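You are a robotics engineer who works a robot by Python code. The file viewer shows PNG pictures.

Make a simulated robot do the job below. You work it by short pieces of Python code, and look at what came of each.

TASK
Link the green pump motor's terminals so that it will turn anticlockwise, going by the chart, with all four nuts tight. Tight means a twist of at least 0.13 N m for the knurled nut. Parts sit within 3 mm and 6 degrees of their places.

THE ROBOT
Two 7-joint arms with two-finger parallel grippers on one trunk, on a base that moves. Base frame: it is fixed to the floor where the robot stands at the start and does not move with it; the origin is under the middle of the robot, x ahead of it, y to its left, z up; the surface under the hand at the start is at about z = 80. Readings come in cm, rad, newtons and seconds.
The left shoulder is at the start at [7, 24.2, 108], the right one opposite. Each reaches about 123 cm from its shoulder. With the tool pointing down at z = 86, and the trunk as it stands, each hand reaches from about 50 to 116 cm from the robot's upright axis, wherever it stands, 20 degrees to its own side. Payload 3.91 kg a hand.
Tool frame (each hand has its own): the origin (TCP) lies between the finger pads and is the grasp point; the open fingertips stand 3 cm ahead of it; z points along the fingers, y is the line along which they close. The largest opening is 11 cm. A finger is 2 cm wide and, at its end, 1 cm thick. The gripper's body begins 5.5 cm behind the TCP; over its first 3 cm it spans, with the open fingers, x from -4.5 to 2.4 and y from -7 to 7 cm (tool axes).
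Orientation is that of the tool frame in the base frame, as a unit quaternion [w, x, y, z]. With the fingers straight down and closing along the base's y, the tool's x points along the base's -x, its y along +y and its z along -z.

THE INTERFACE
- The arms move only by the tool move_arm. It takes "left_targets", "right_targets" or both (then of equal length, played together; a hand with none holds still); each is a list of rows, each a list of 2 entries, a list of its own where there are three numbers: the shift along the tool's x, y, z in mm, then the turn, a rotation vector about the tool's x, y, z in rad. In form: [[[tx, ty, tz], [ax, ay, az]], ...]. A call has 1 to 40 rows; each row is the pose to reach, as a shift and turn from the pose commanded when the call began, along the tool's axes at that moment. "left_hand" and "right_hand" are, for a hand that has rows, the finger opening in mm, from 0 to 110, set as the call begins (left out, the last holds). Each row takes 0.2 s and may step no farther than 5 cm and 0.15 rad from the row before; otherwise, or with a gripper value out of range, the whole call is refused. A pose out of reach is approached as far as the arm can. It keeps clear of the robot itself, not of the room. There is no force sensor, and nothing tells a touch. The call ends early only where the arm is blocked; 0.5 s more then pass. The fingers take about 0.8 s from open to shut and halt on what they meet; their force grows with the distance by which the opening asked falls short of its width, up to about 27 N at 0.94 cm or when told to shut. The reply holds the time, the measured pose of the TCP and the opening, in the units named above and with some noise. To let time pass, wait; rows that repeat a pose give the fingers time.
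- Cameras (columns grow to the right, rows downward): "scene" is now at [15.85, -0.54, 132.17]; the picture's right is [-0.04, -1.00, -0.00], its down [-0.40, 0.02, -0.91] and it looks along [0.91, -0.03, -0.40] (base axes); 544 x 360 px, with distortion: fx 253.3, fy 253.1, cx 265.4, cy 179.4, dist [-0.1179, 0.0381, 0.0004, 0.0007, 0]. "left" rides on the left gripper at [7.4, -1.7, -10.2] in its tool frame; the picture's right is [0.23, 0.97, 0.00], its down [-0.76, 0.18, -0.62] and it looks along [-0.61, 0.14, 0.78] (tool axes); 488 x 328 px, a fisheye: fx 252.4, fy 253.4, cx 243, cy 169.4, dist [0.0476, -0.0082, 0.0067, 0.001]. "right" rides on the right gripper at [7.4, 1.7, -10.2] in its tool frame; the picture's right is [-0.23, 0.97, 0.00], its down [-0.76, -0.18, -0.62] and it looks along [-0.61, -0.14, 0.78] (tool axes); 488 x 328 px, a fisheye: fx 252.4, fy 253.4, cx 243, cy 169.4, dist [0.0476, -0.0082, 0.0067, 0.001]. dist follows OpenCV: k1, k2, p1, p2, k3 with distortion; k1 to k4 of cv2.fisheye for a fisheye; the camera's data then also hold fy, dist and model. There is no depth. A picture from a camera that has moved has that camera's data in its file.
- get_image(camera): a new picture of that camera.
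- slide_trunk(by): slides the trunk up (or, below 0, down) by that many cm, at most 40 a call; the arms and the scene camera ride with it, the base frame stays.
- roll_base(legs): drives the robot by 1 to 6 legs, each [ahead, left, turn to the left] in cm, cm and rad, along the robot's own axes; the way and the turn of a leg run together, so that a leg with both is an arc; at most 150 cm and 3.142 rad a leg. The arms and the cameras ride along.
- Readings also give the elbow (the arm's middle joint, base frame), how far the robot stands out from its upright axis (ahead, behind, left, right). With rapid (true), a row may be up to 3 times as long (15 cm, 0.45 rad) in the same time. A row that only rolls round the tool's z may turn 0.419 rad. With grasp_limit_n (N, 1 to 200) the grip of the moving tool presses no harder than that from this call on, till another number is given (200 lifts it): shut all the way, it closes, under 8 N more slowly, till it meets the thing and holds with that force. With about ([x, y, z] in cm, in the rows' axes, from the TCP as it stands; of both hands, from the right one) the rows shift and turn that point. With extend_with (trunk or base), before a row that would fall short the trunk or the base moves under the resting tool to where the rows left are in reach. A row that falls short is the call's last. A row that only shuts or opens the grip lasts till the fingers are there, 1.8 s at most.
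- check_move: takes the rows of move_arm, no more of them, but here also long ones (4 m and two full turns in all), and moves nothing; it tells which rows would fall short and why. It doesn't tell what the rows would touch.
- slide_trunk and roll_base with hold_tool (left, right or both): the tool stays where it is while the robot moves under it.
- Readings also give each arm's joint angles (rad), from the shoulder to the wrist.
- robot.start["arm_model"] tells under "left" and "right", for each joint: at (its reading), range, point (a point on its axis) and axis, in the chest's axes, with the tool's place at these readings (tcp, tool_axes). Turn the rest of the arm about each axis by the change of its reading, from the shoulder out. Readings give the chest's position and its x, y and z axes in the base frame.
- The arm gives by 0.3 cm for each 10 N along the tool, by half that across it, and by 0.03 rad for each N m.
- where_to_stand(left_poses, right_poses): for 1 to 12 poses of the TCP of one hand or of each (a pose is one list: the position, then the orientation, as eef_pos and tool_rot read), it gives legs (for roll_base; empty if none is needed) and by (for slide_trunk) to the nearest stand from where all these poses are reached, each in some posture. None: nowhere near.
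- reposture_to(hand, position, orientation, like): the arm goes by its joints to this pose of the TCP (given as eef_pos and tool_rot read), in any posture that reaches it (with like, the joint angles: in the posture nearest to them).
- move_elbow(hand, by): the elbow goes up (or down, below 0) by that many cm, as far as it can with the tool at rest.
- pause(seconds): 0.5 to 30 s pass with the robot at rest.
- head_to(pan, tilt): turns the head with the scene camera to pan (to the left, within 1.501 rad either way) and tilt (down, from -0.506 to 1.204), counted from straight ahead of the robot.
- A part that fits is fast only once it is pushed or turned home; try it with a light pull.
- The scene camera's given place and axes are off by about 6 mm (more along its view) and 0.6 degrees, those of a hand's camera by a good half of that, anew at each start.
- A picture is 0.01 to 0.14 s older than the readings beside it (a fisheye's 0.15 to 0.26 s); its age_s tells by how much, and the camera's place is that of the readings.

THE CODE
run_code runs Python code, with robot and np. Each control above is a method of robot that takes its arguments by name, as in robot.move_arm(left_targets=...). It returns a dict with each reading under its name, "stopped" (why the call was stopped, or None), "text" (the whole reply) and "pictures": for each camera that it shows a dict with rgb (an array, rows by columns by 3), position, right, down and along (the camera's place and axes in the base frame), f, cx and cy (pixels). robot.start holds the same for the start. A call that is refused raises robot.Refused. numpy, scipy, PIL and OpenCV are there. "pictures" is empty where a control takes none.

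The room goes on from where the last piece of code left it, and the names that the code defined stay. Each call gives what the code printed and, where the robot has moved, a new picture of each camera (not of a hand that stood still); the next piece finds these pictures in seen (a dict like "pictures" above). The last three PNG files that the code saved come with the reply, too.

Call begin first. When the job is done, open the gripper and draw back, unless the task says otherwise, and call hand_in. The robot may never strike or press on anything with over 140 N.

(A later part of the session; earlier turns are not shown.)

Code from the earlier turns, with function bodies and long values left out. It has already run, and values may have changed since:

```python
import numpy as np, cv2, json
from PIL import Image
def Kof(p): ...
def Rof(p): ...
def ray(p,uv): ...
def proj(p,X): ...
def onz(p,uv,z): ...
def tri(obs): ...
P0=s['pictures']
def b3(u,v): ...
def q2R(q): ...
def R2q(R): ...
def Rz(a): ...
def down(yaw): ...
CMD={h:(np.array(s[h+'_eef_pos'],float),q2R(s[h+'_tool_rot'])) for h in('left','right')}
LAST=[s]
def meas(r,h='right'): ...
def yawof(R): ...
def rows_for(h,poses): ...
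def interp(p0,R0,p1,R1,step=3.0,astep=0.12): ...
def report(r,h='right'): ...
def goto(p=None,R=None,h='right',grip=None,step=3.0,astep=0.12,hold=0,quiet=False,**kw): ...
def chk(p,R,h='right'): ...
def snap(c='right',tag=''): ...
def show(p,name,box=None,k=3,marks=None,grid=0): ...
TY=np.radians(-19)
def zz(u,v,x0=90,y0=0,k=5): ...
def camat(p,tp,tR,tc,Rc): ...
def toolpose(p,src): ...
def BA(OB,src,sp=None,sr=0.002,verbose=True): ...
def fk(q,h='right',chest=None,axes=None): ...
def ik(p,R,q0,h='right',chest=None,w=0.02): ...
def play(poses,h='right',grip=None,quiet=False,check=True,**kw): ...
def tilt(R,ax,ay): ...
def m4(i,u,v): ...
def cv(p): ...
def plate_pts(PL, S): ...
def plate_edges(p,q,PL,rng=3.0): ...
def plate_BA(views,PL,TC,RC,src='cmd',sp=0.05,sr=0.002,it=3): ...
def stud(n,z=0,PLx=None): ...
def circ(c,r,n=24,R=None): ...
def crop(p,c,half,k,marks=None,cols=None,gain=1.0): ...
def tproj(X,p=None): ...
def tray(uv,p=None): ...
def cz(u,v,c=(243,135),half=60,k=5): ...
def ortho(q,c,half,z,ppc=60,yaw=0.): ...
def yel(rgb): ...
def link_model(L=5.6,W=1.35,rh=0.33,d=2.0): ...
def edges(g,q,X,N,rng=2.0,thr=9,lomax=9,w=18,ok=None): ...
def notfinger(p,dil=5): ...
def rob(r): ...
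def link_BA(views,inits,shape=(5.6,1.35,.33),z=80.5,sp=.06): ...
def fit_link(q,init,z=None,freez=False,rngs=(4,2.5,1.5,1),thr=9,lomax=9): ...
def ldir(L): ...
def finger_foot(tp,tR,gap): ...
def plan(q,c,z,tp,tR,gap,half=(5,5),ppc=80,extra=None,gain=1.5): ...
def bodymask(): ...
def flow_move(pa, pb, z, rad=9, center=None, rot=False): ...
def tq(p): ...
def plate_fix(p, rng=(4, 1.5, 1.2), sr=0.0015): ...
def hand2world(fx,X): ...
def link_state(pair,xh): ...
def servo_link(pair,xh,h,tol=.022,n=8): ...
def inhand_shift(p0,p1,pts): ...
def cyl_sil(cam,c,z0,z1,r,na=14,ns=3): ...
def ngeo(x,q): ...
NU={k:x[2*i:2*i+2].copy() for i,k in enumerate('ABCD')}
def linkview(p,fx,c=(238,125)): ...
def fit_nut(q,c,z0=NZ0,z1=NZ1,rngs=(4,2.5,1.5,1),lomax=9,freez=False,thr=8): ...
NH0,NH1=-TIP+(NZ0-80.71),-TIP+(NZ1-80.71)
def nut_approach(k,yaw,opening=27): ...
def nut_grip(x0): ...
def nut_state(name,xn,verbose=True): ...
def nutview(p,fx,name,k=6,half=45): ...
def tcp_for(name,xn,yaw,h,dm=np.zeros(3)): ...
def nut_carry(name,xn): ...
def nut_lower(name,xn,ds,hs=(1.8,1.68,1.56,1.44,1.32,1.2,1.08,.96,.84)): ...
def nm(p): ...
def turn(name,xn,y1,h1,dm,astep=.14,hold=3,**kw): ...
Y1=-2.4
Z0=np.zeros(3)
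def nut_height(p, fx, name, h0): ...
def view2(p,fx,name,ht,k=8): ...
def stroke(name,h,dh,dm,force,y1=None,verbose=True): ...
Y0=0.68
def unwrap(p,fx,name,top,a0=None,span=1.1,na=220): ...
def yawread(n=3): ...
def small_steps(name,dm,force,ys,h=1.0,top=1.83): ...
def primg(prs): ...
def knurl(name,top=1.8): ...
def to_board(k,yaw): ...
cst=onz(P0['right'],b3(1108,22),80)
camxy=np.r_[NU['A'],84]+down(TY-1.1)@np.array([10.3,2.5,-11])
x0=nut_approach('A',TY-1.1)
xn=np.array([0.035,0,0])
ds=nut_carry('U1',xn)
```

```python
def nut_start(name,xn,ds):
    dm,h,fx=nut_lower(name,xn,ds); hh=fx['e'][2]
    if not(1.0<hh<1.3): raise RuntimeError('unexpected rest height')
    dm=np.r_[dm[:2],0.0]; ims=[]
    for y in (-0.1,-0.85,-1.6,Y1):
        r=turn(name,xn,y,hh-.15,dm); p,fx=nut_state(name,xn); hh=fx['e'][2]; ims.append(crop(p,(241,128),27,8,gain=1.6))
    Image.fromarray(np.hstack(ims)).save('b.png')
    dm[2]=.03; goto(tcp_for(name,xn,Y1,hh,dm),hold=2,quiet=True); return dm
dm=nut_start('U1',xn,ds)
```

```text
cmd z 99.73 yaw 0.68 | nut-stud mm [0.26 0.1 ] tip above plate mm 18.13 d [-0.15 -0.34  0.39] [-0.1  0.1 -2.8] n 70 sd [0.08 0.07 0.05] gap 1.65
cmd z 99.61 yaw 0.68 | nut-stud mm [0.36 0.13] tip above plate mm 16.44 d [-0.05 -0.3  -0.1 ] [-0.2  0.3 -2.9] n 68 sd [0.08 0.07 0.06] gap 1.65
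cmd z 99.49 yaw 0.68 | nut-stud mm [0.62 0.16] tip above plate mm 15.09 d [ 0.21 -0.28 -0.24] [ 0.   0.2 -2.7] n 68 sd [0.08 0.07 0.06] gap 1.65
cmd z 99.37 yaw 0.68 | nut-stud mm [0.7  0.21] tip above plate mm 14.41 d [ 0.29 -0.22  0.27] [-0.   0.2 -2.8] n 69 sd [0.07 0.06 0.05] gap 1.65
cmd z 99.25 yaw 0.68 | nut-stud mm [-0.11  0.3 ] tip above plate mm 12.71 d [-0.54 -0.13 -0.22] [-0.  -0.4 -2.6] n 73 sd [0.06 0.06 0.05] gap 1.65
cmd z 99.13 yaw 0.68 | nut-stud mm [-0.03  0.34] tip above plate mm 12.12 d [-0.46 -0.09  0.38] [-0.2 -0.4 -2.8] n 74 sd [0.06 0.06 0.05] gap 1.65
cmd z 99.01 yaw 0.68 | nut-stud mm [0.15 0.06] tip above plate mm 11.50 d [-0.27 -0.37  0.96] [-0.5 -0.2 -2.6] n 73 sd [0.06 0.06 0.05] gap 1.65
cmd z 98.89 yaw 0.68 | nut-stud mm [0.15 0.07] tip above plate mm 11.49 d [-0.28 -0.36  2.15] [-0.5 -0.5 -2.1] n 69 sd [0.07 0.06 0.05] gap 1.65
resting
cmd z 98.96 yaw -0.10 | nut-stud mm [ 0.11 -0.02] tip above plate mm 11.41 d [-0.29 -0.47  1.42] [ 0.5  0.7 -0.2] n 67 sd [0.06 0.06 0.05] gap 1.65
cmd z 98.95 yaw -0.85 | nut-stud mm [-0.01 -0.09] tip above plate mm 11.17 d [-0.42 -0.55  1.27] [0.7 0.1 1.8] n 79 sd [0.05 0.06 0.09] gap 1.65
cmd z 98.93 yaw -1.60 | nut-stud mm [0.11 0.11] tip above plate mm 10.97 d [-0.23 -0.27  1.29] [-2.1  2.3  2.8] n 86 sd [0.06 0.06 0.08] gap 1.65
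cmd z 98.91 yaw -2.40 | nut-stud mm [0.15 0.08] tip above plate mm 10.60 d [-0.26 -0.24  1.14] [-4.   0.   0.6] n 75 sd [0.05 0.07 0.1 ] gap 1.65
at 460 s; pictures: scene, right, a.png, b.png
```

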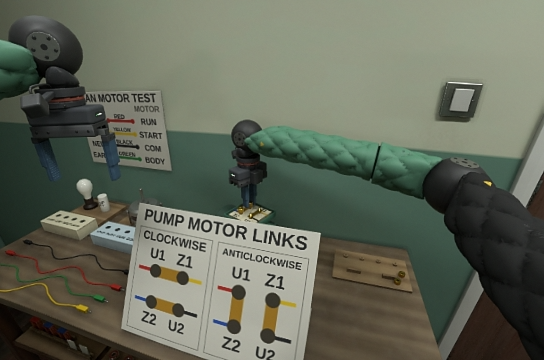

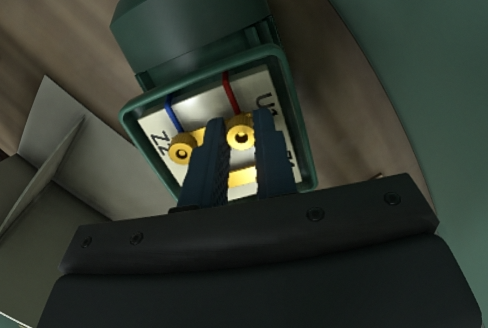

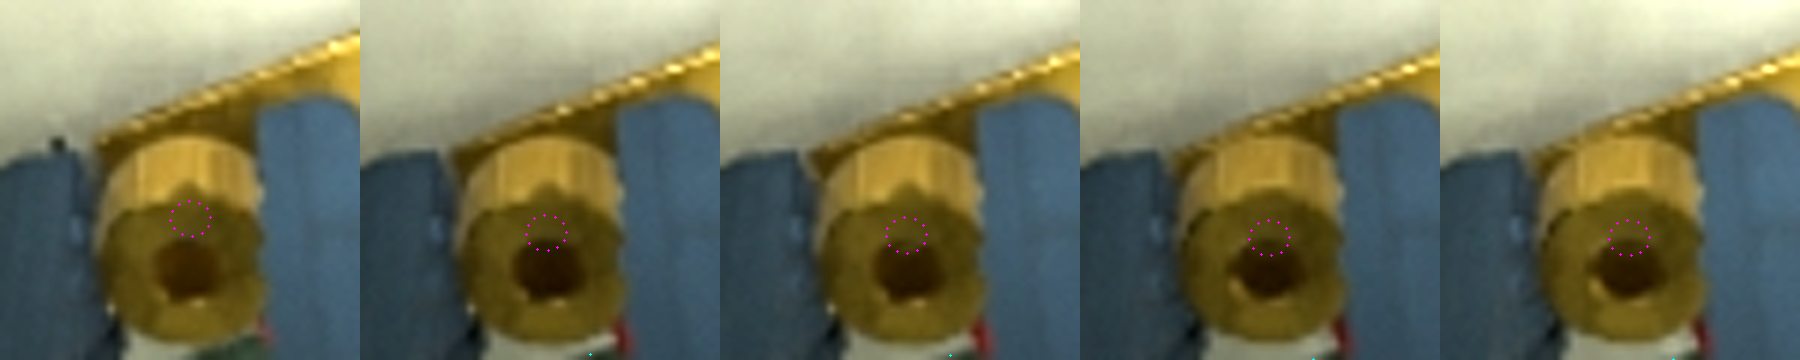

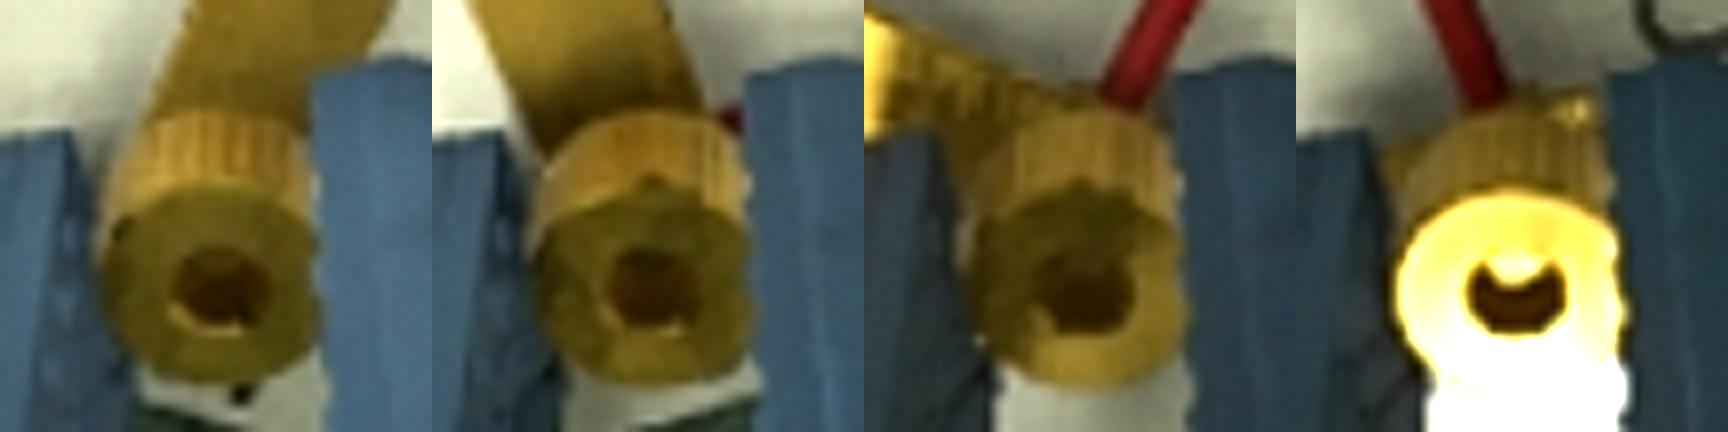

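```python
rows=[]
for i in range(7):
    dm,im=stroke('U1',1.0,.05,dm,14); rows.append(im)
Image.fromarray(np.vstack([rows[0],rows[-1]])).save('a.png')
```

```text
top before: 22.5(0.48) 21.9(0.36) yaw open -1.5 | off [0.3 0.6] | gap 1.67 1.67 tip 10.40->9.65 xy [-0.5 -0.4] [0.3 0.3] yawerr 0.2->-1.3 j7 0.339 t 474.9
top before: 21.6(0.42) 21.2(0.33) yaw open -3.1 | off [0.5 0.2] | gap 1.66 1.66 tip 9.09->8.93 xy [0.7 0.5] [-0.1 -0.2] yawerr 1.4->-3.5 j7 0.34 t 488.8
top before: 21.1(0.48) 20.7(0.35) yaw open -5.4 | off [0.2 0.1] | gap 1.65 1.65 tip 9.86->9.46 xy [0.1 0.1] [0.1 0. ] yawerr 1.4->1.5 j7 0.337 t 502.4
top before: 20.8(0.47) 20.3(0.35) yaw open 1.4 | off [0.2 0.3] | gap 1.67 1.66 tip 9.24->8.83 xy [0.5 0.3] [ 0. -0.] yawerr 2.0->-4.7 j7 0.344 t 516.3
top before: 19.9(0.44) 19.7(0.31) yaw open -4.1 | off [-0.1 -0.5] | gap 1.67 1.66 tip 9.62->9.40 xy [-0.3 -0.1] [0.6 0.4] yawerr 0.9->-3.1 j7 0.34 t 529.9
top before: 19.3(0.46) 19.1(0.33) yaw open -4.1 | off [0.  0.3] | gap 1.67 1.62 tip 9.93->8.59 xy [0.3 0.2] [ 0.2 -0.1] yawerr 4.8->-3.5 j7 0.34 t 543.0
top before: 18.7(0.49) 18.9(0.35) yaw open -1.7 | off [0.1 0.2] | gap 1.65 1.68 tip 9.95->9.13 xy [-0.2 -0.2] [0.3 0.3] yawerr 2.1->-1.2 j7 0.34 t 557.2
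at 557 s; pictures: scene, a.png
```

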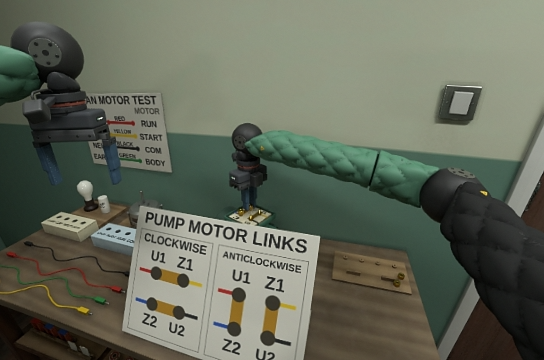

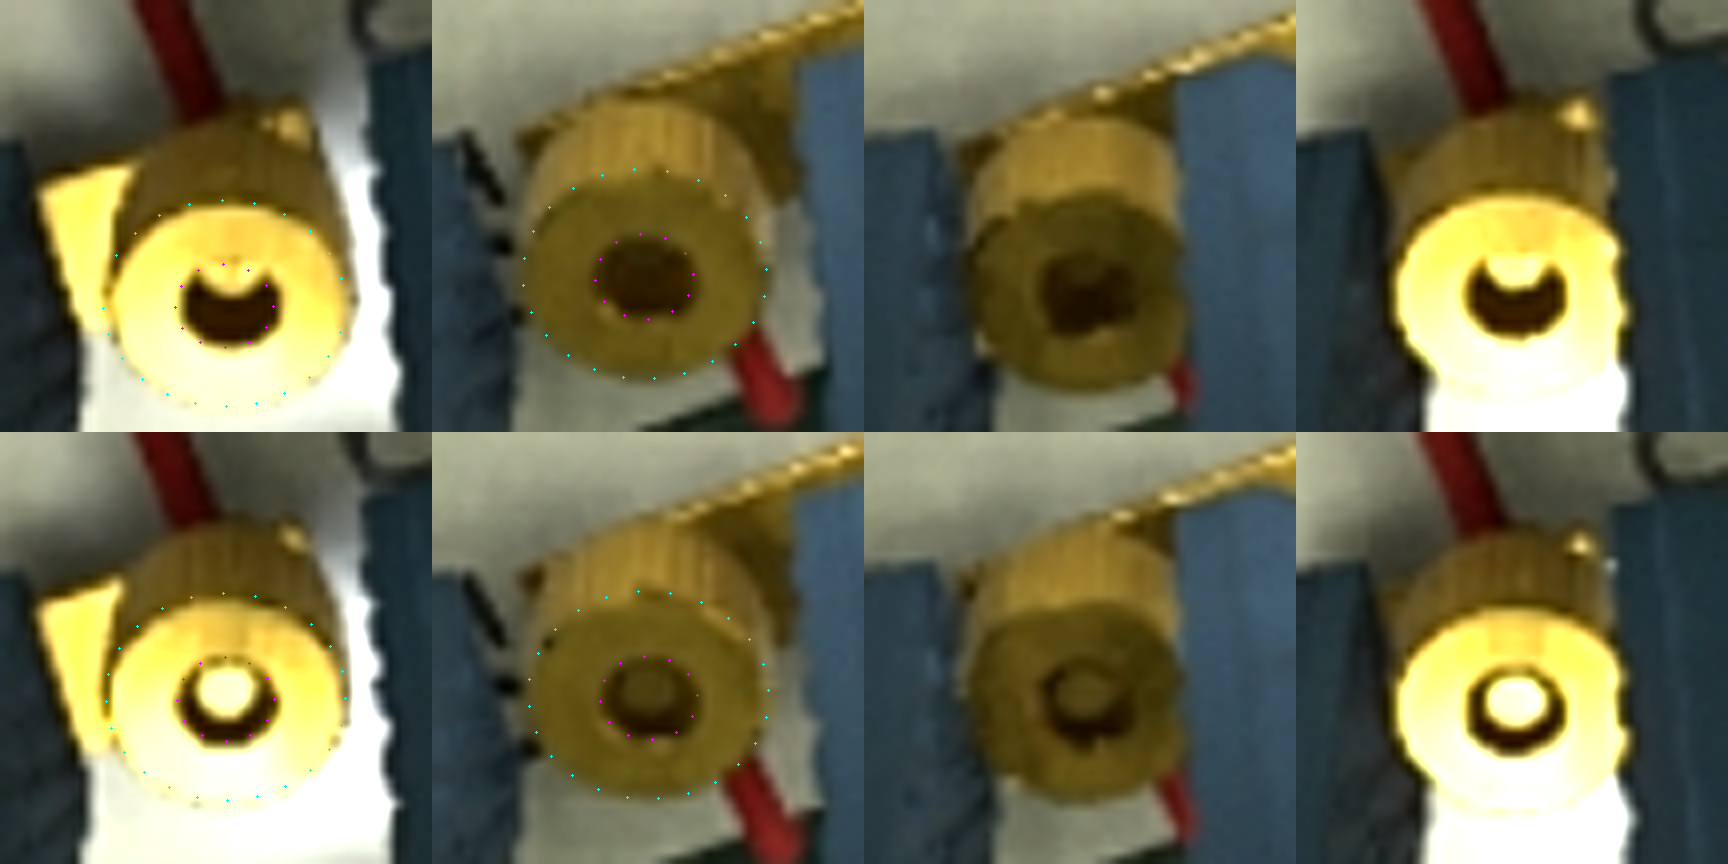

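```python
def spring():
    a=yawread(2)[0]; goto(grip=24,hold=4,quiet=True); b=yawread(2)[0]; return a-b
def tighten(name,dm,n=2):
    goto(grip=24,hold=4,quiet=True)
    for i in range(n):
        turn(name,Z0,Y0,.95,dm,hold=2); k=knurl(name)
        goto(grip=0,hold=6,quiet=True,grasp_limit_n=200); turn(name,Z0,Y1,.95,dm,hold=2)
        sp=spring(); print(name,'knurl before',np.round(k,3),'spring-back mrad %.1f = %.2f Nm'%(sp,sp/30))
    turn(name,Z0,Y0,.95,dm,hold=2); print('knurl',np.round(knurl(name),3))
    prs,L=small_steps(name,dm,200,Y0-np.arange(0,13)*.05,h=.95)
    sp=spring(); print('lag',L[2:,1].mean().round(1),'spring-back mrad %.1f = %.2f Nm'%(sp,sp/30))
    Image.fromarray(primg(prs)).save('b.png')
tighten('U1',dm)
```

```text
U1 knurl before [0.006 0.008 1.82 ] spring-back mrad 5.1 = 0.17 Nm
U1 knurl before [0.051 0.012 1.82 ] spring-back mrad 6.2 = 0.21 Nm
knurl [-0.015  0.011  1.85 ]
lag 7.0 spring-back mrad 2.2 = 0.07 Nm
at 603 s; pictures: scene, right, b.png
```

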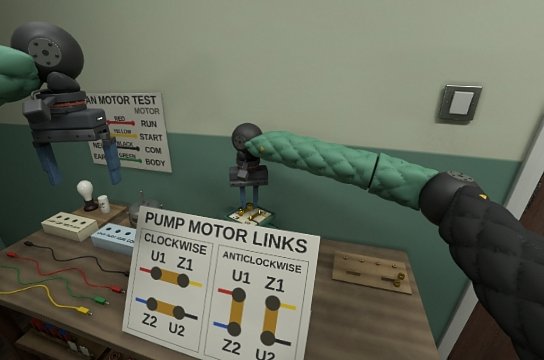

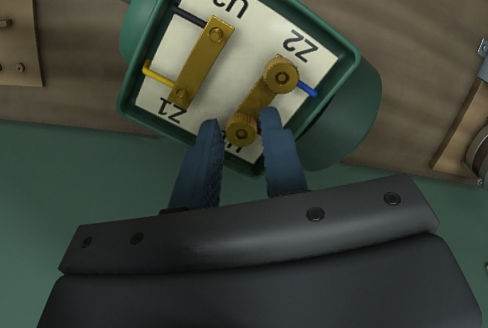

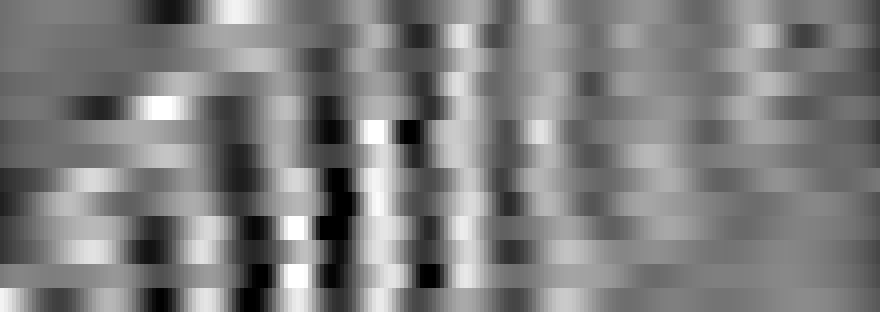

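```python
pc=CMD['right'][0]; goto([*pc[:2],101.5],step=.8,quiet=True); r=goto([*pc[:2],111],down(-1.0))
def elbow_up(zt=124):
    r=LAST[0]; dz=zt-r['right_elbow'][2]
    if dz>2:
        r=robot.move_elbow(hand='right',by=float(dz)); LAST[0]=r; report(r)
elbow_up()
r=goto([76,-25,111],down(TY),hold=2)
def to_board(k,yaw):
    goto([*NU[k],111],down(yaw),quiet=True)
    goto([*NU[k],90],down(yaw),grip=27,hold=3); p=snap(tag='ov')
    x,uv,E,mad=fit_nut(cv(p),NU[k]); print(k,x,x[:2]-NU[k],len(E),mad)
    Image.fromarray(plan(cv(p),x[:2],81.1,[*x[:2],84],down(yaw),2.7,half=(4,4))).save('b.png')
    if len(E)>20: NU[k]=x[:2]
to_board('D',TY-.9)
```

```text
t=606.3 pos [ 86.52   2.58 111.02] err(mm) [ 0.3 -1.   0.2] rot err [-0.004  0.002  0.001] yaw -0.999 gap 2.44 j [1.716, 0.339, -1.431, 1.389, -1.477, 1.773, -1.075] elb [58.62, -38.86, 120.27] 
t=607.3 pos [ 86.51   2.59 111.  ] err(mm) [ 0.2 -0.9  0. ] rot err [-0.003 -0.001  0.003] yaw -0.997 gap 2.44 j [1.805, 0.344, -1.562, 1.388, -1.379, 1.691, -1.089] elb [57.92, -39.0, 123.92] 
t=609.9 pos [ 75.98 -24.95 111.11] err(mm) [-0.2  0.5  1.1] rot err [ 0.001 -0.004  0.002] yaw -0.330 gap 2.44 j [1.782, 0.869, -1.494, 1.806, -1.388, 1.758, -1.852] elb [43.82, -63.21, 120.51] 
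t=615.2 pos [ 69.8  -41.2   90.05] err(mm) [2.4 0.7 0.5] rot err [-0.005 -0.004  0.002] yaw -1.230 gap 2.74 j [1.587, 1.194, -1.639, 1.962, -1.595, 1.515, -1.145] elb [30.43, -73.32, 112.35] 
D [ 69.563 -41.478  -0.   ] [ 0.001 -0.205] 42 0.1538607203530217
at 615 s; pictures: scene, right, b.png
```

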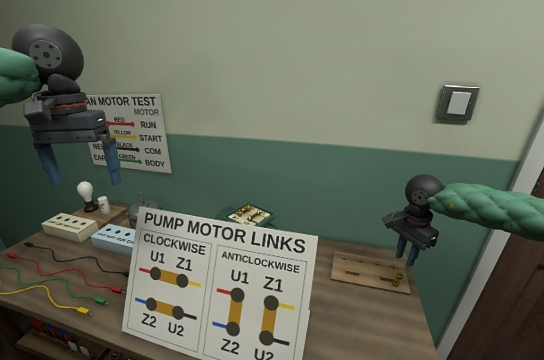

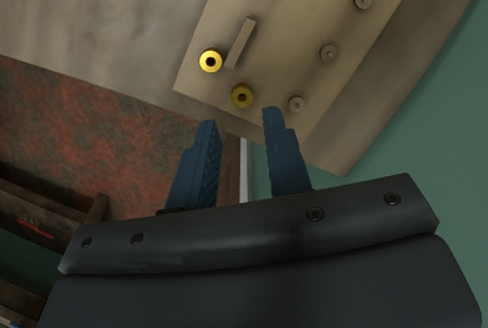

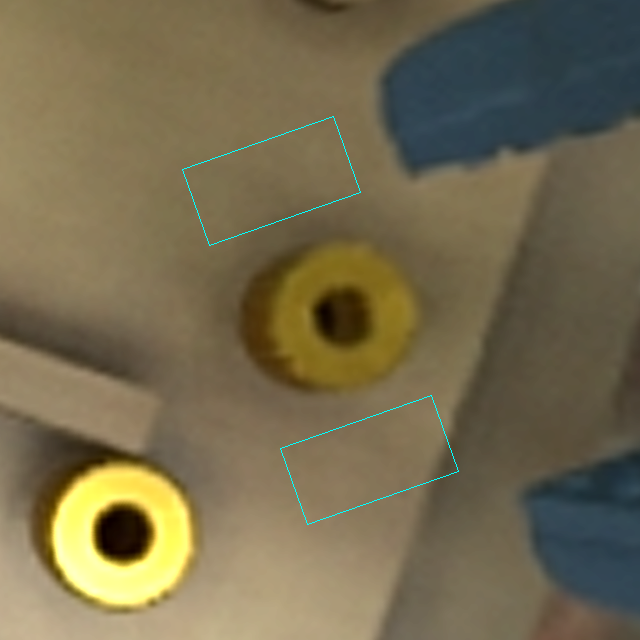

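```python
x0=nut_approach('D',TY-.9)
assert np.abs(x0[:2]).max()<.2
xn=nut_grip(x0)
```

```text
z 88.0 nut [ 69.467 -41.482] in tool mm [ 0.284 -0.917] 42 0.15
z 86.2 nut [ 69.495 -41.495] in tool mm [-0.215  0.222] 42 0.13
z 85.2 nut [ 69.454 -41.38 ] in tool mm [1.112 0.104] 42 0.12
z 84.3 in tool mm [ 0.101 -0.374] 42
84.0 step [-0.774 -0.683 -2.743] 66 tcp [69.73, -41.54, 84.13]
83.8 step [-0.078 -0.278 -2.815] 49 tcp [69.55, -41.6, 83.97]
83.65 step [-0.054  0.621 -0.453] 63 tcp [69.65, -41.51, 83.79]
83.55 step [-0.004 -0.016 -0.042] 74 tcp [69.65, -41.51, 83.79]
touch
nut in hand frame [ 0.006  0.044 -0.   ] 40 0.1121695670945258
t=625.2 pos [ 69.67 -41.51  83.79] err(mm) [ 2.2 -0.7  2.4] rot err [0.    0.    0.003] yaw -1.228 gap 1.65 j [1.503, 1.187, -1.658, 1.944, -1.656, 1.435, -1.148] elb [30.55, -72.69, 110.14] 
t=627.3 pos [ 69.65 -41.62  86.98] err(mm) [ 2.  -1.8 -0.2] rot err [-0.002  0.001  0.002] yaw -1.230 gap 1.64 j [1.531, 1.196, -1.63, 1.955, -1.627, 1.482, -1.15] elb [30.47, -73.24, 111.25] 
closed [ 0.017 -0.016  0.   ] lifted [ 0.02  -0.008  0.   ] 24 0.15985756518016694
at 627 s; pictures: scene, right, a.png, b.png
```

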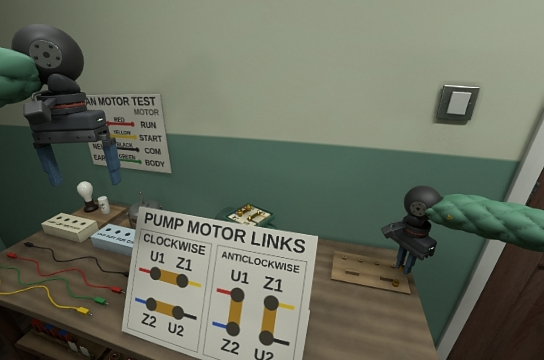

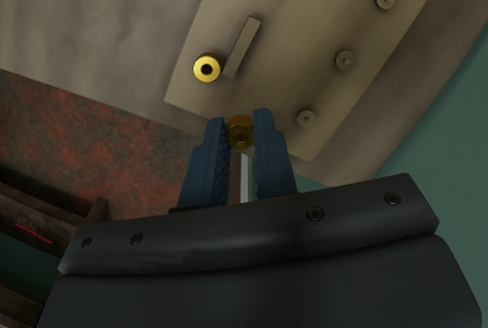

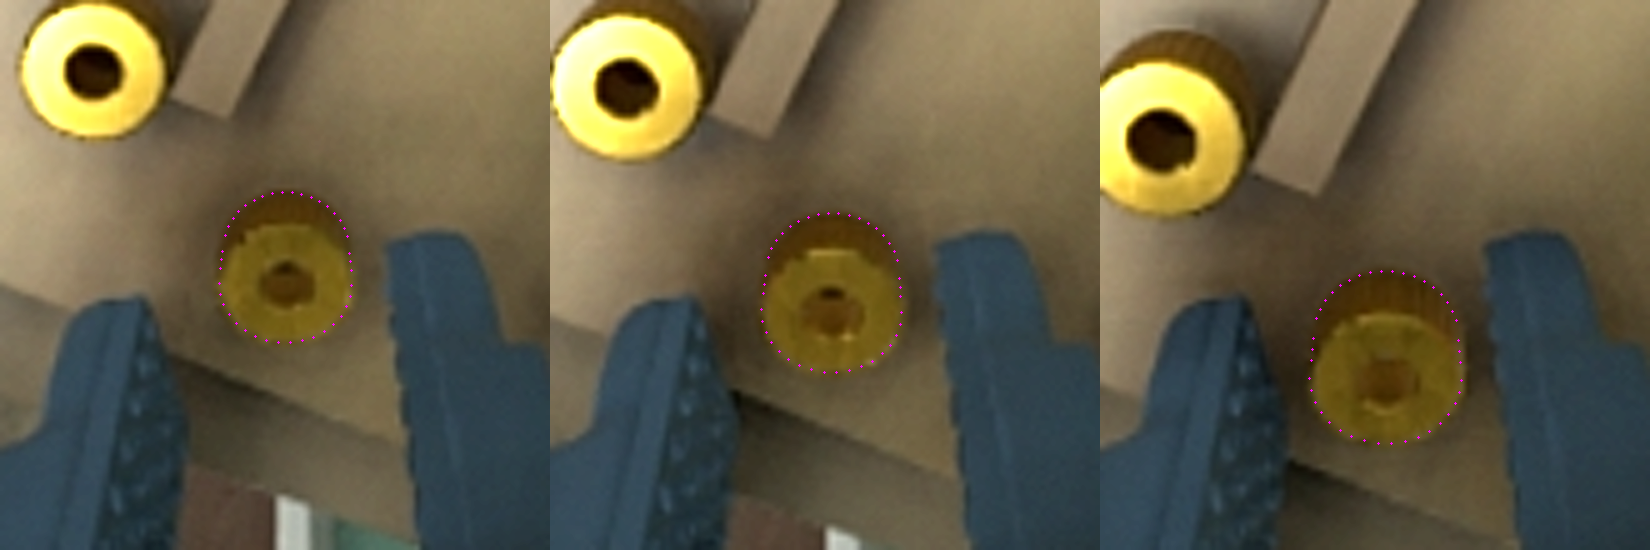

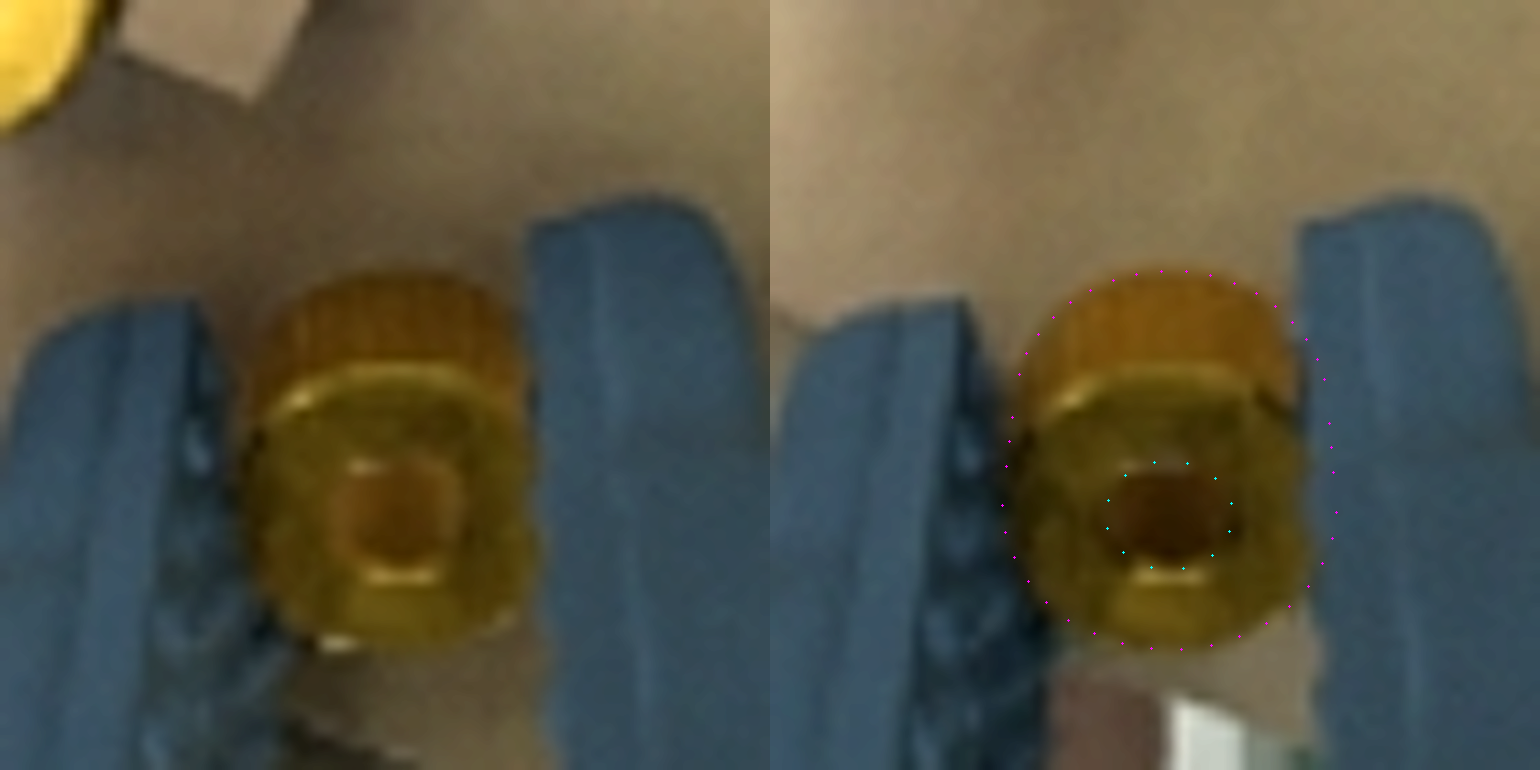

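```python
xn=np.array([0.012,0,0])
def nut_carry(name,xn):
    pc=CMD['right'][0]; goto([*pc[:2],111],step=2.5,quiet=True)
    t=tcp_for(name,xn,Y0,3.2)
    goto([76,-22,111],down(-.3),step=2.5,quiet=True)
    goto([t[0],t[1],111],down(Y0),step=2.5); elbow_up(127)
    r=goto(t,step=1.5,hold=4); ds=[]; ims=[]
    p,fx=nut_state(name,xn); ds.append(fx['d'][:3]); ims.append(nutview(p,fx,name))
    x,uv,E,mad=fit_nut(tq(p),xn,NH0,NH1,rngs=(2,1.5,1),lomax=0); print('in hand',x,len(E))
    for h in (2.5,2.15,1.95):
        goto(tcp_for(name,xn,Y0,h,np.mean(ds[-2:],0)),hold=3,quiet=True)
        p,fx=nut_state(name,xn); ds.append(fx['d'][:3])
    ims.append(nutview(p,fx,name)); Image.fromarray(np.hstack(ims)).save('a.png'); return ds
ds=nut_carry('U2',xn)
```

```text
t=635.3 pos [ 80.74   2.32 111.02] err(mm) [-0.8  1.1  0.2] rot err [-0.003 -0.003  0.003] yaw 0.683 gap 1.64 j [1.726, 0.4, -1.442, 1.557, -1.44, 1.758, -2.649] elb [57.66, -41.94, 120.97] 
t=636.4 pos [ 80.89   2.15 110.99] err(mm) [ 0.7 -0.6 -0.1] rot err [ 0.003 -0.001  0.001] yaw 0.681 gap 1.64 j [1.855, 0.405, -1.62, 1.552, -1.318, 1.63, -2.672] elb [56.19, -41.67, 126.44] 
t=638.6 pos [ 80.85   2.13 101.08] err(mm) [ 0.3 -0.8 -0.8] rot err [0.    0.    0.001] yaw 0.681 gap 1.64 j [1.763, 0.417, -1.674, 1.602, -1.403, 1.534, -2.649] elb [57.17, -42.58, 121.8] 
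cmd z 101.16 yaw 0.68 | nut-stud mm [ 0.81 -0.52] tip above plate mm 30.68 d [ 0.81 -0.54 -1.32] [ 0.7 -0.1 -0.5] n 81 sd [0.07 0.07 0.11] gap 1.64
in hand [-0.015 -0.052  0.   ] 5
cmd z 100.59 yaw 0.68 | nut-stud mm [0.37 0.59] tip above plate mm 25.06 d [ 1.18  0.01 -1.26] [ 1.2  0.2 -0.8] n 79 sd [0.07 0.07 0.11] gap 1.64
cmd z 100.24 yaw 0.68 | nut-stud mm [-0.6   0.55] tip above plate mm 21.54 d [ 0.4   0.26 -1.25] [ 1.1  0.4 -1.1] n 79 sd [0.06 0.06 0.1 ] gap 1.64
cmd z 100.04 yaw 0.68 | nut-stud mm [0.26 0.55] tip above plate mm 19.69 d [ 1.06  0.67 -1.07] [ 0.7  0.  -0.6] n 79 sd [0.06 0.06 0.1 ] gap 1.64
at 641 s; pictures: scene, right, a.png
```

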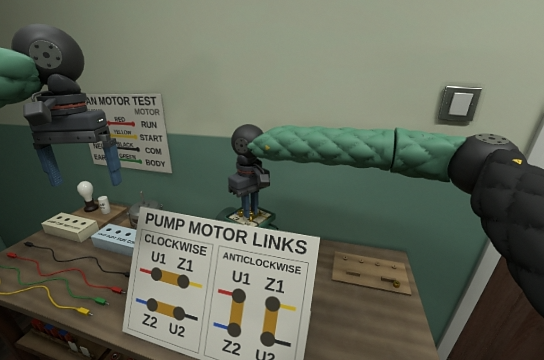

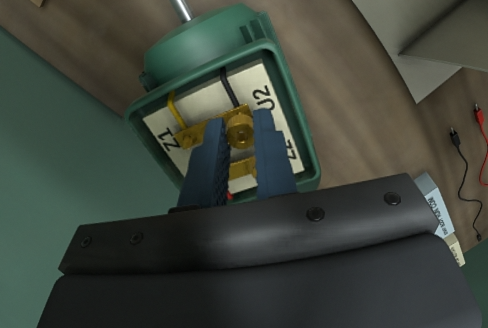

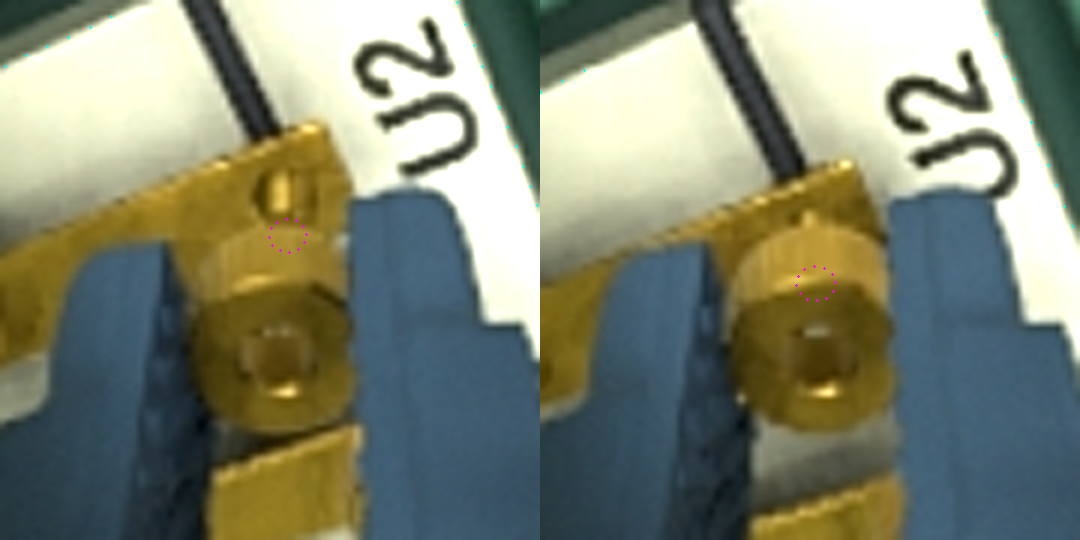

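```python
def nut_start(name,xn,ds):
    dm,h,fx=nut_lower(name,xn,ds); hh=fx['e'][2]
    if not(1.0<hh<1.3): raise RuntimeError('unexpected rest height')
    dm=dm.copy(); dm[2]=np.clip(dm[2],-.08,.02); ims=[]
    for y in (-0.1,-0.85,-1.6,Y1):
        r=turn(name,xn,y,hh-.15,dm); p,fx=nut_state(name,xn); hh=fx['e'][2]; ims.append(crop(p,(241,128),27,8,gain=1.6))
    Image.fromarray(np.hstack(ims)).save('b.png')
    goto(tcp_for(name,xn,Y1,hh,dm),hold=2,quiet=True); return dm
dm=nut_start('U2',xn,ds); print(dm)
```

```text
cmd z 99.88 yaw 0.68 | nut-stud mm [0.47 0.5 ] tip above plate mm 17.74 d [ 1.34  0.79 -1.46] [ 0.5 -0.  -1. ] n 80 sd [0.06 0.06 0.1 ] gap 1.64
cmd z 99.76 yaw 0.68 | nut-stud mm [-0.59 -0.47] tip above plate mm 17.36 d [ 0.52  0.06 -0.63] [ 0.7  0.1 -1.3] n 74 sd [0.06 0.07 0.1 ] gap 1.64
cmd z 99.64 yaw 0.68 | nut-stud mm [-0.38 -0.36] tip above plate mm 16.57 d [ 0.44 -0.07 -0.22] [ 0.7  0.1 -1.3] n 79 sd [0.05 0.06 0.1 ] gap 1.64
cmd z 99.52 yaw 0.68 | nut-stud mm [-0.18 -0.25] tip above plate mm 15.55 d [ 0.63  0.02 -0.05] [ 1.1 -0.2 -0.8] n 80 sd [0.05 0.06 0.1 ] gap 1.64
cmd z 99.40 yaw 0.68 | nut-stud mm [-0.03 -0.26] tip above plate mm 13.74 d [ 0.79  0.02 -0.66] [ 0.7  0.2 -1.2] n 77 sd [0.05 0.06 0.1 ] gap 1.64
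cmd z 99.28 yaw 0.68 | nut-stud mm [ 0.06 -0.23] tip above plate mm 13.20 d [0.88 0.06 0.  ] [ 0.6  0.1 -1.5] n 76 sd [0.05 0.06 0.1 ] gap 1.64
cmd z 99.16 yaw 0.68 | nut-stud mm [0.17 0.03] tip above plate mm 11.17 d [ 0.99  0.3  -0.82] [ 1.1  0.2 -1.1] n 78 sd [0.05 0.05 0.1 ] gap 1.64
cmd z 99.04 yaw 0.68 | nut-stud mm [0.19 0.02] tip above plate mm 11.22 d [0.99 0.31 0.43] [ 0.6 -0.4 -0.9] n 79 sd [0.05 0.05 0.1 ] gap 1.64
resting
cmd z 99.01 yaw -0.10 | nut-stud mm [0.13 0.16] tip above plate mm 10.96 d [0.89 0.5  0.44] [-1.1 -1.8 -1.1] n 74 sd [0.04 0.06 0.1 ] gap 1.64
cmd z 98.99 yaw -0.85 | nut-stud mm [0.01 0.08] tip above plate mm 10.95 d [0.76 0.45 0.69] [-2.3 -2.  -2.6] n 80 sd [0.05 0.06 0.07] gap 1.64
cmd z 98.98 yaw -1.60 | nut-stud mm [0.13 0.14] tip above plate mm 10.90 d [0.9  0.47 0.64] [-0.7 -1.5 -4.6] n 87 sd [0.05 0.06 0.07] gap 1.64
cmd z 98.98 yaw -2.40 | nut-stud mm [0.22 0.21] tip above plate mm 10.96 d [1.07 0.56 0.76] [-1.3  1.3  4.1] n 72 sd [0.07 0.07 0.06] gap 1.64
[ 0.082  0.031 -0.08 ]
at 658 s; pictures: scene, right, a.png, b.png
```

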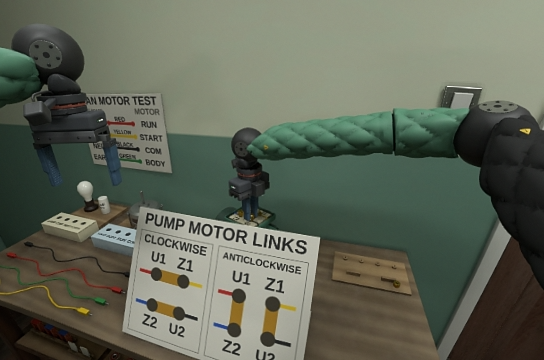

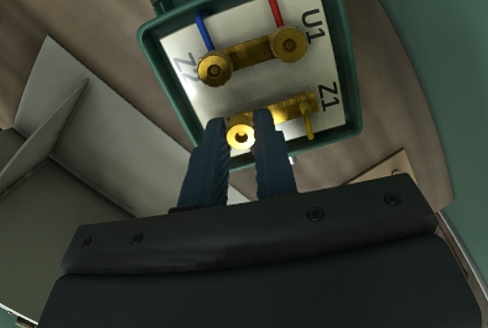

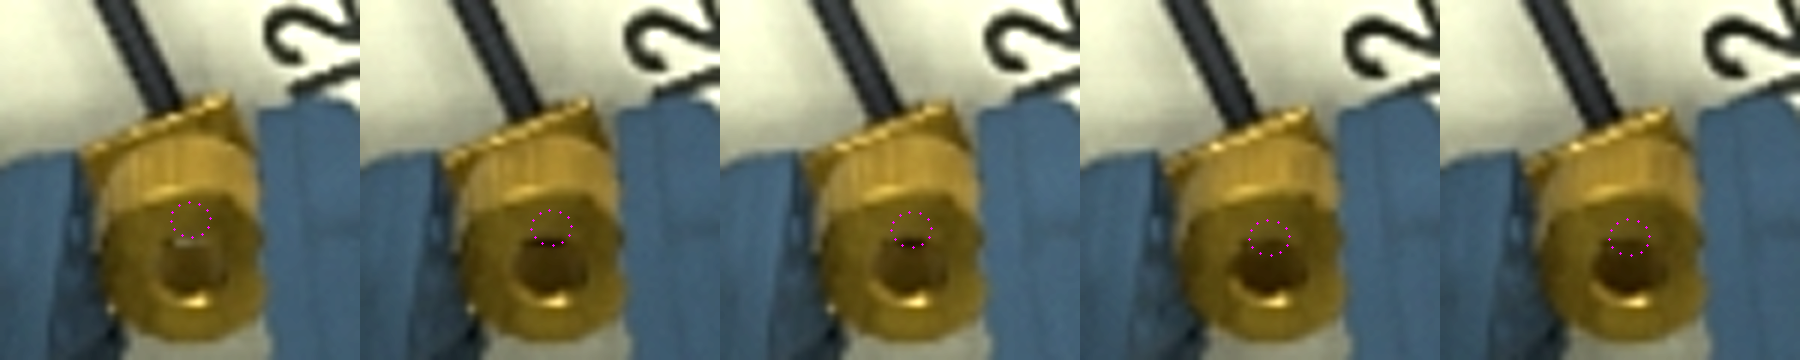

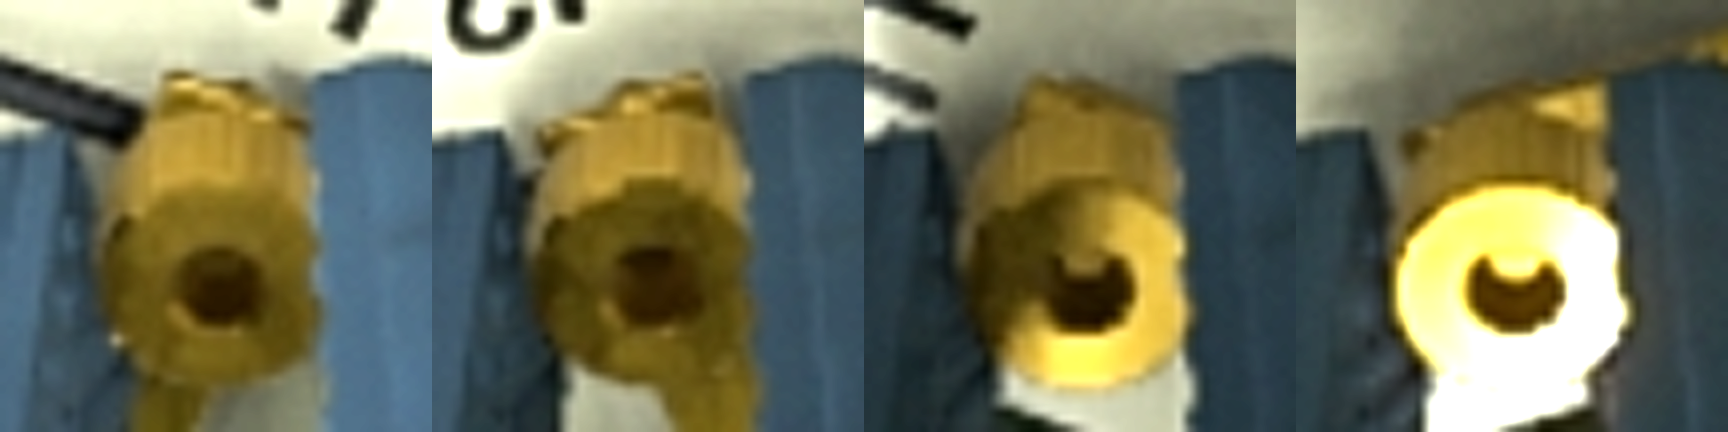

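```python
rows=[]
for i in range(3):
    dm,im=stroke('U2',1.02,.08,dm,14); rows.append(im)
Image.fromarray(np.vstack([rows[0],rows[-1]])).save('a.png')
```

```text
top before: 22.3(0.52) 21.6(0.35) yaw open -4.2 | off [-0.2 -0.1] | gap 1.69 1.69 tip 10.65->10.84 xy [-0.2 -0.3] [0.6 0.5] yawerr -1.2->-1.9 j7 0.412 t 671.3
top before: 21.7(0.47) 21.2(0.31) yaw open -1.2 | off [-1.  -0.4] | gap 1.67 1.66 tip 10.75->10.71 xy [-0.1 -0.1] [0.4 0.5] yawerr -1.3->-1.7 j7 0.403 t 685.2
top before: 21.0(0.46) 20.5(0.31) yaw open -2.0 | off [-0.7  0.1] | gap 1.7 1.7 tip 11.32->11.00 xy [-0.  -0.2] [0.4 0.4] yawerr 2.9->-2.9 j7 0.408 t 699.2
at 699 s; pictures: scene, a.png
```

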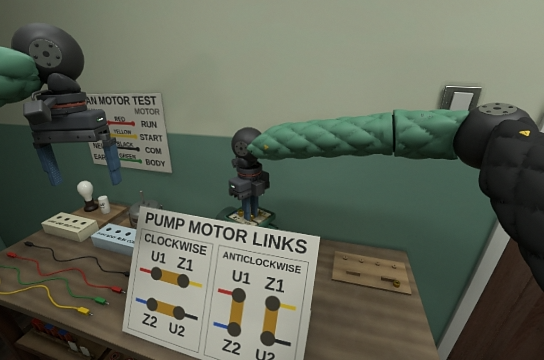

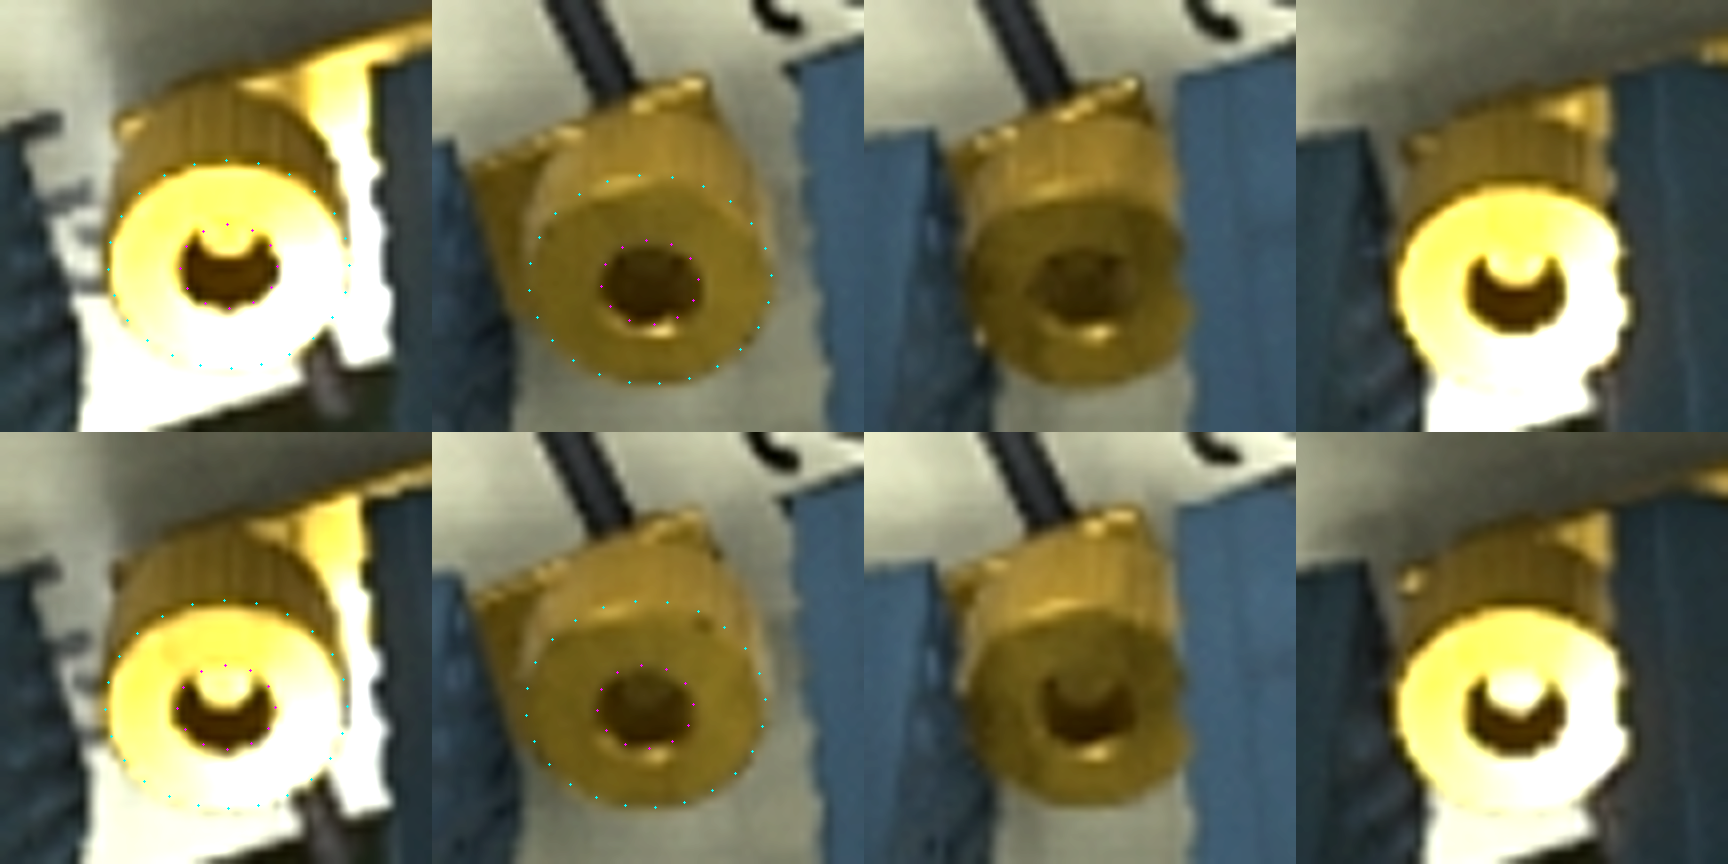

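```python
dm=np.array([0.05,0.03,0.0])
for i in range(4):
    dm,im=stroke('U2',1.0,.05,dm,14)
Image.fromarray(im).save('a.png')
tighten('U2',dm)
```

```text
top before: 20.7(0.45) 19.9(0.31) yaw open -1.9 | off [-0.1 -0.5] | gap 1.67 1.67 tip 9.27->9.48 xy [-0.2 -0.2] [0.6 0.6] yawerr 1.5->-3.3 j7 0.412 t 712.4
top before: 20.0(0.43) 19.5(0.31) yaw open 2.6 | off [-0.2  0. ] | gap 1.7 1.7 tip 10.06->10.21 xy [-0.1 -0.1] [0.5 0.5] yawerr 2.6->-3.4 j7 0.414 t 725.6
top before: 19.4(0.45) 19.1(0.25) yaw open 0.8 | off [-0.4  0.3] | gap 1.68 1.65 tip 9.99->9.95 xy [-0.2 -0.2] [0.7 0.7] yawerr -0.1->-4.7 j7 0.414 t 739.6
top before: 18.5(0.47) 18.4(0.27) yaw open 2.6 | off [-0.   0.6] | gap 1.65 1.65 tip 10.09->9.76 xy [0.3 0.1] [0.1 0.1] yawerr 1.8->4.7 j7 0.403 t 752.8
U2 knurl before [0.042 0.007 1.83 ] spring-back mrad 8.1 = 0.27 Nm
U2 knurl before [0.089 0.006 1.81 ] spring-back mrad 2.8 = 0.09 Nm
knurl [-0.064  0.003  1.79 ]
lag 5.6 spring-back mrad 8.5 = 0.28 Nm
at 799 s; pictures: scene, right, a.png, b.png
```

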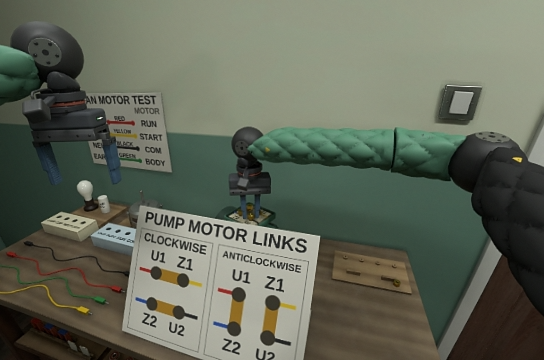

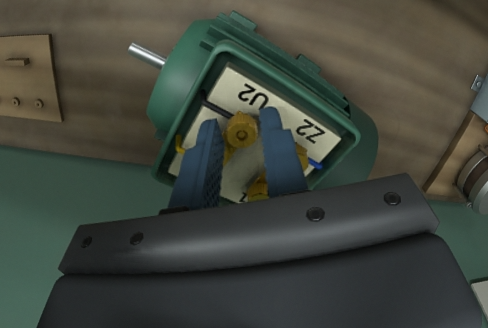

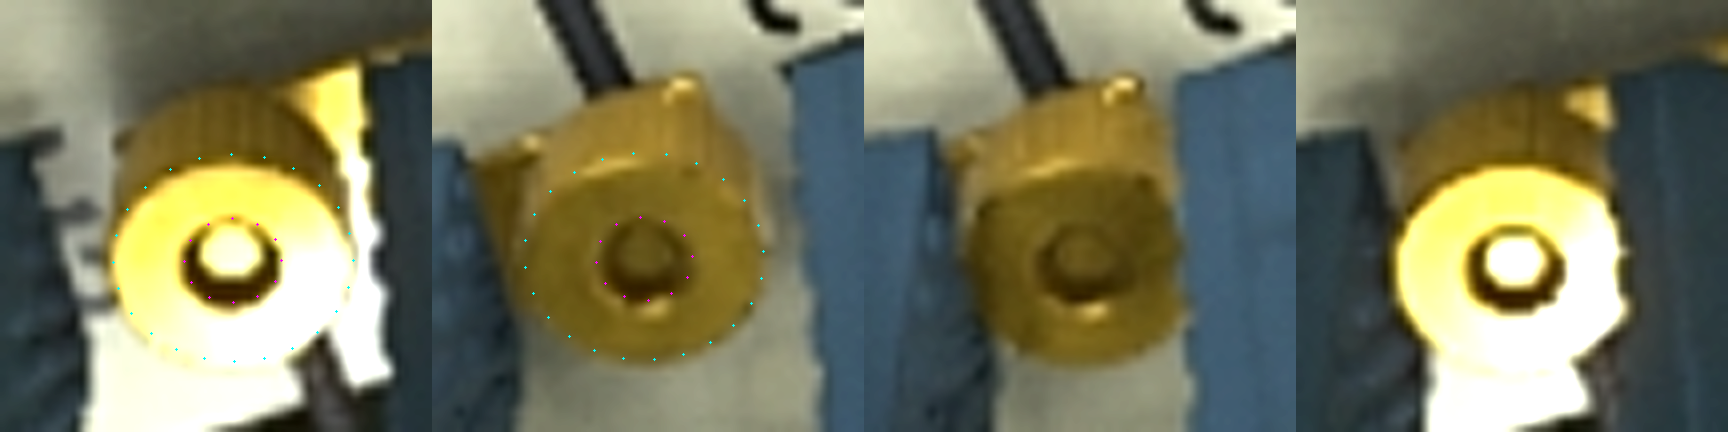

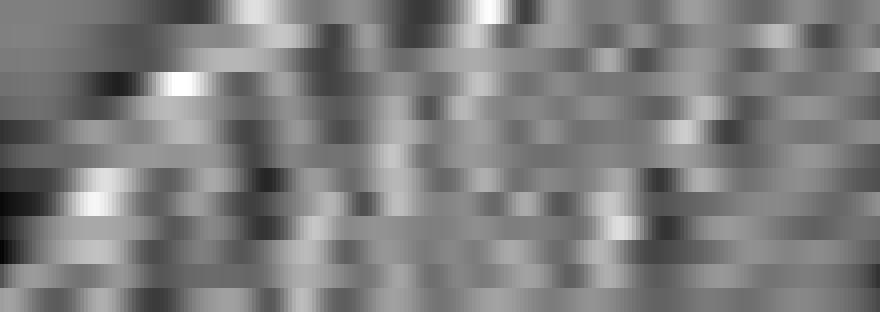

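```python
pc=CMD['right'][0]; goto([*pc[:2],101.5],step=.8,quiet=True); r=goto([*pc[:2],111],down(-0.3))
r=goto([76,-25,111],down(TY),hold=2,quiet=True)
to_board('C',TY+.55)
```

```text
t=801.7 pos [ 80.79   2.23 110.94] err(mm) [ 0.1  0.4 -0.6] rot err [-0.001  0.004  0.007] yaw -0.293 gap 2.43 j [1.885, 0.401, -1.658, 1.552, -1.29, 1.611, -1.703] elb [56.03, -41.89, 127.61] 
t=808.7 pos [ 67.28 -38.64  90.01] err(mm) [ 3.3 -0.4  0.1] rot err [-0.002 -0.004  0.002] yaw 0.220 gap 2.75 j [1.674, 1.192, -1.744, 2.037, -1.581, 1.48, -2.519] elb [30.41, -73.03, 113.81] 
C [ 66.953 -38.665  -0.   ] [ 0.006 -0.07 ] 34 0.13179845796482084
at 809 s; pictures: scene, right, b.png
```

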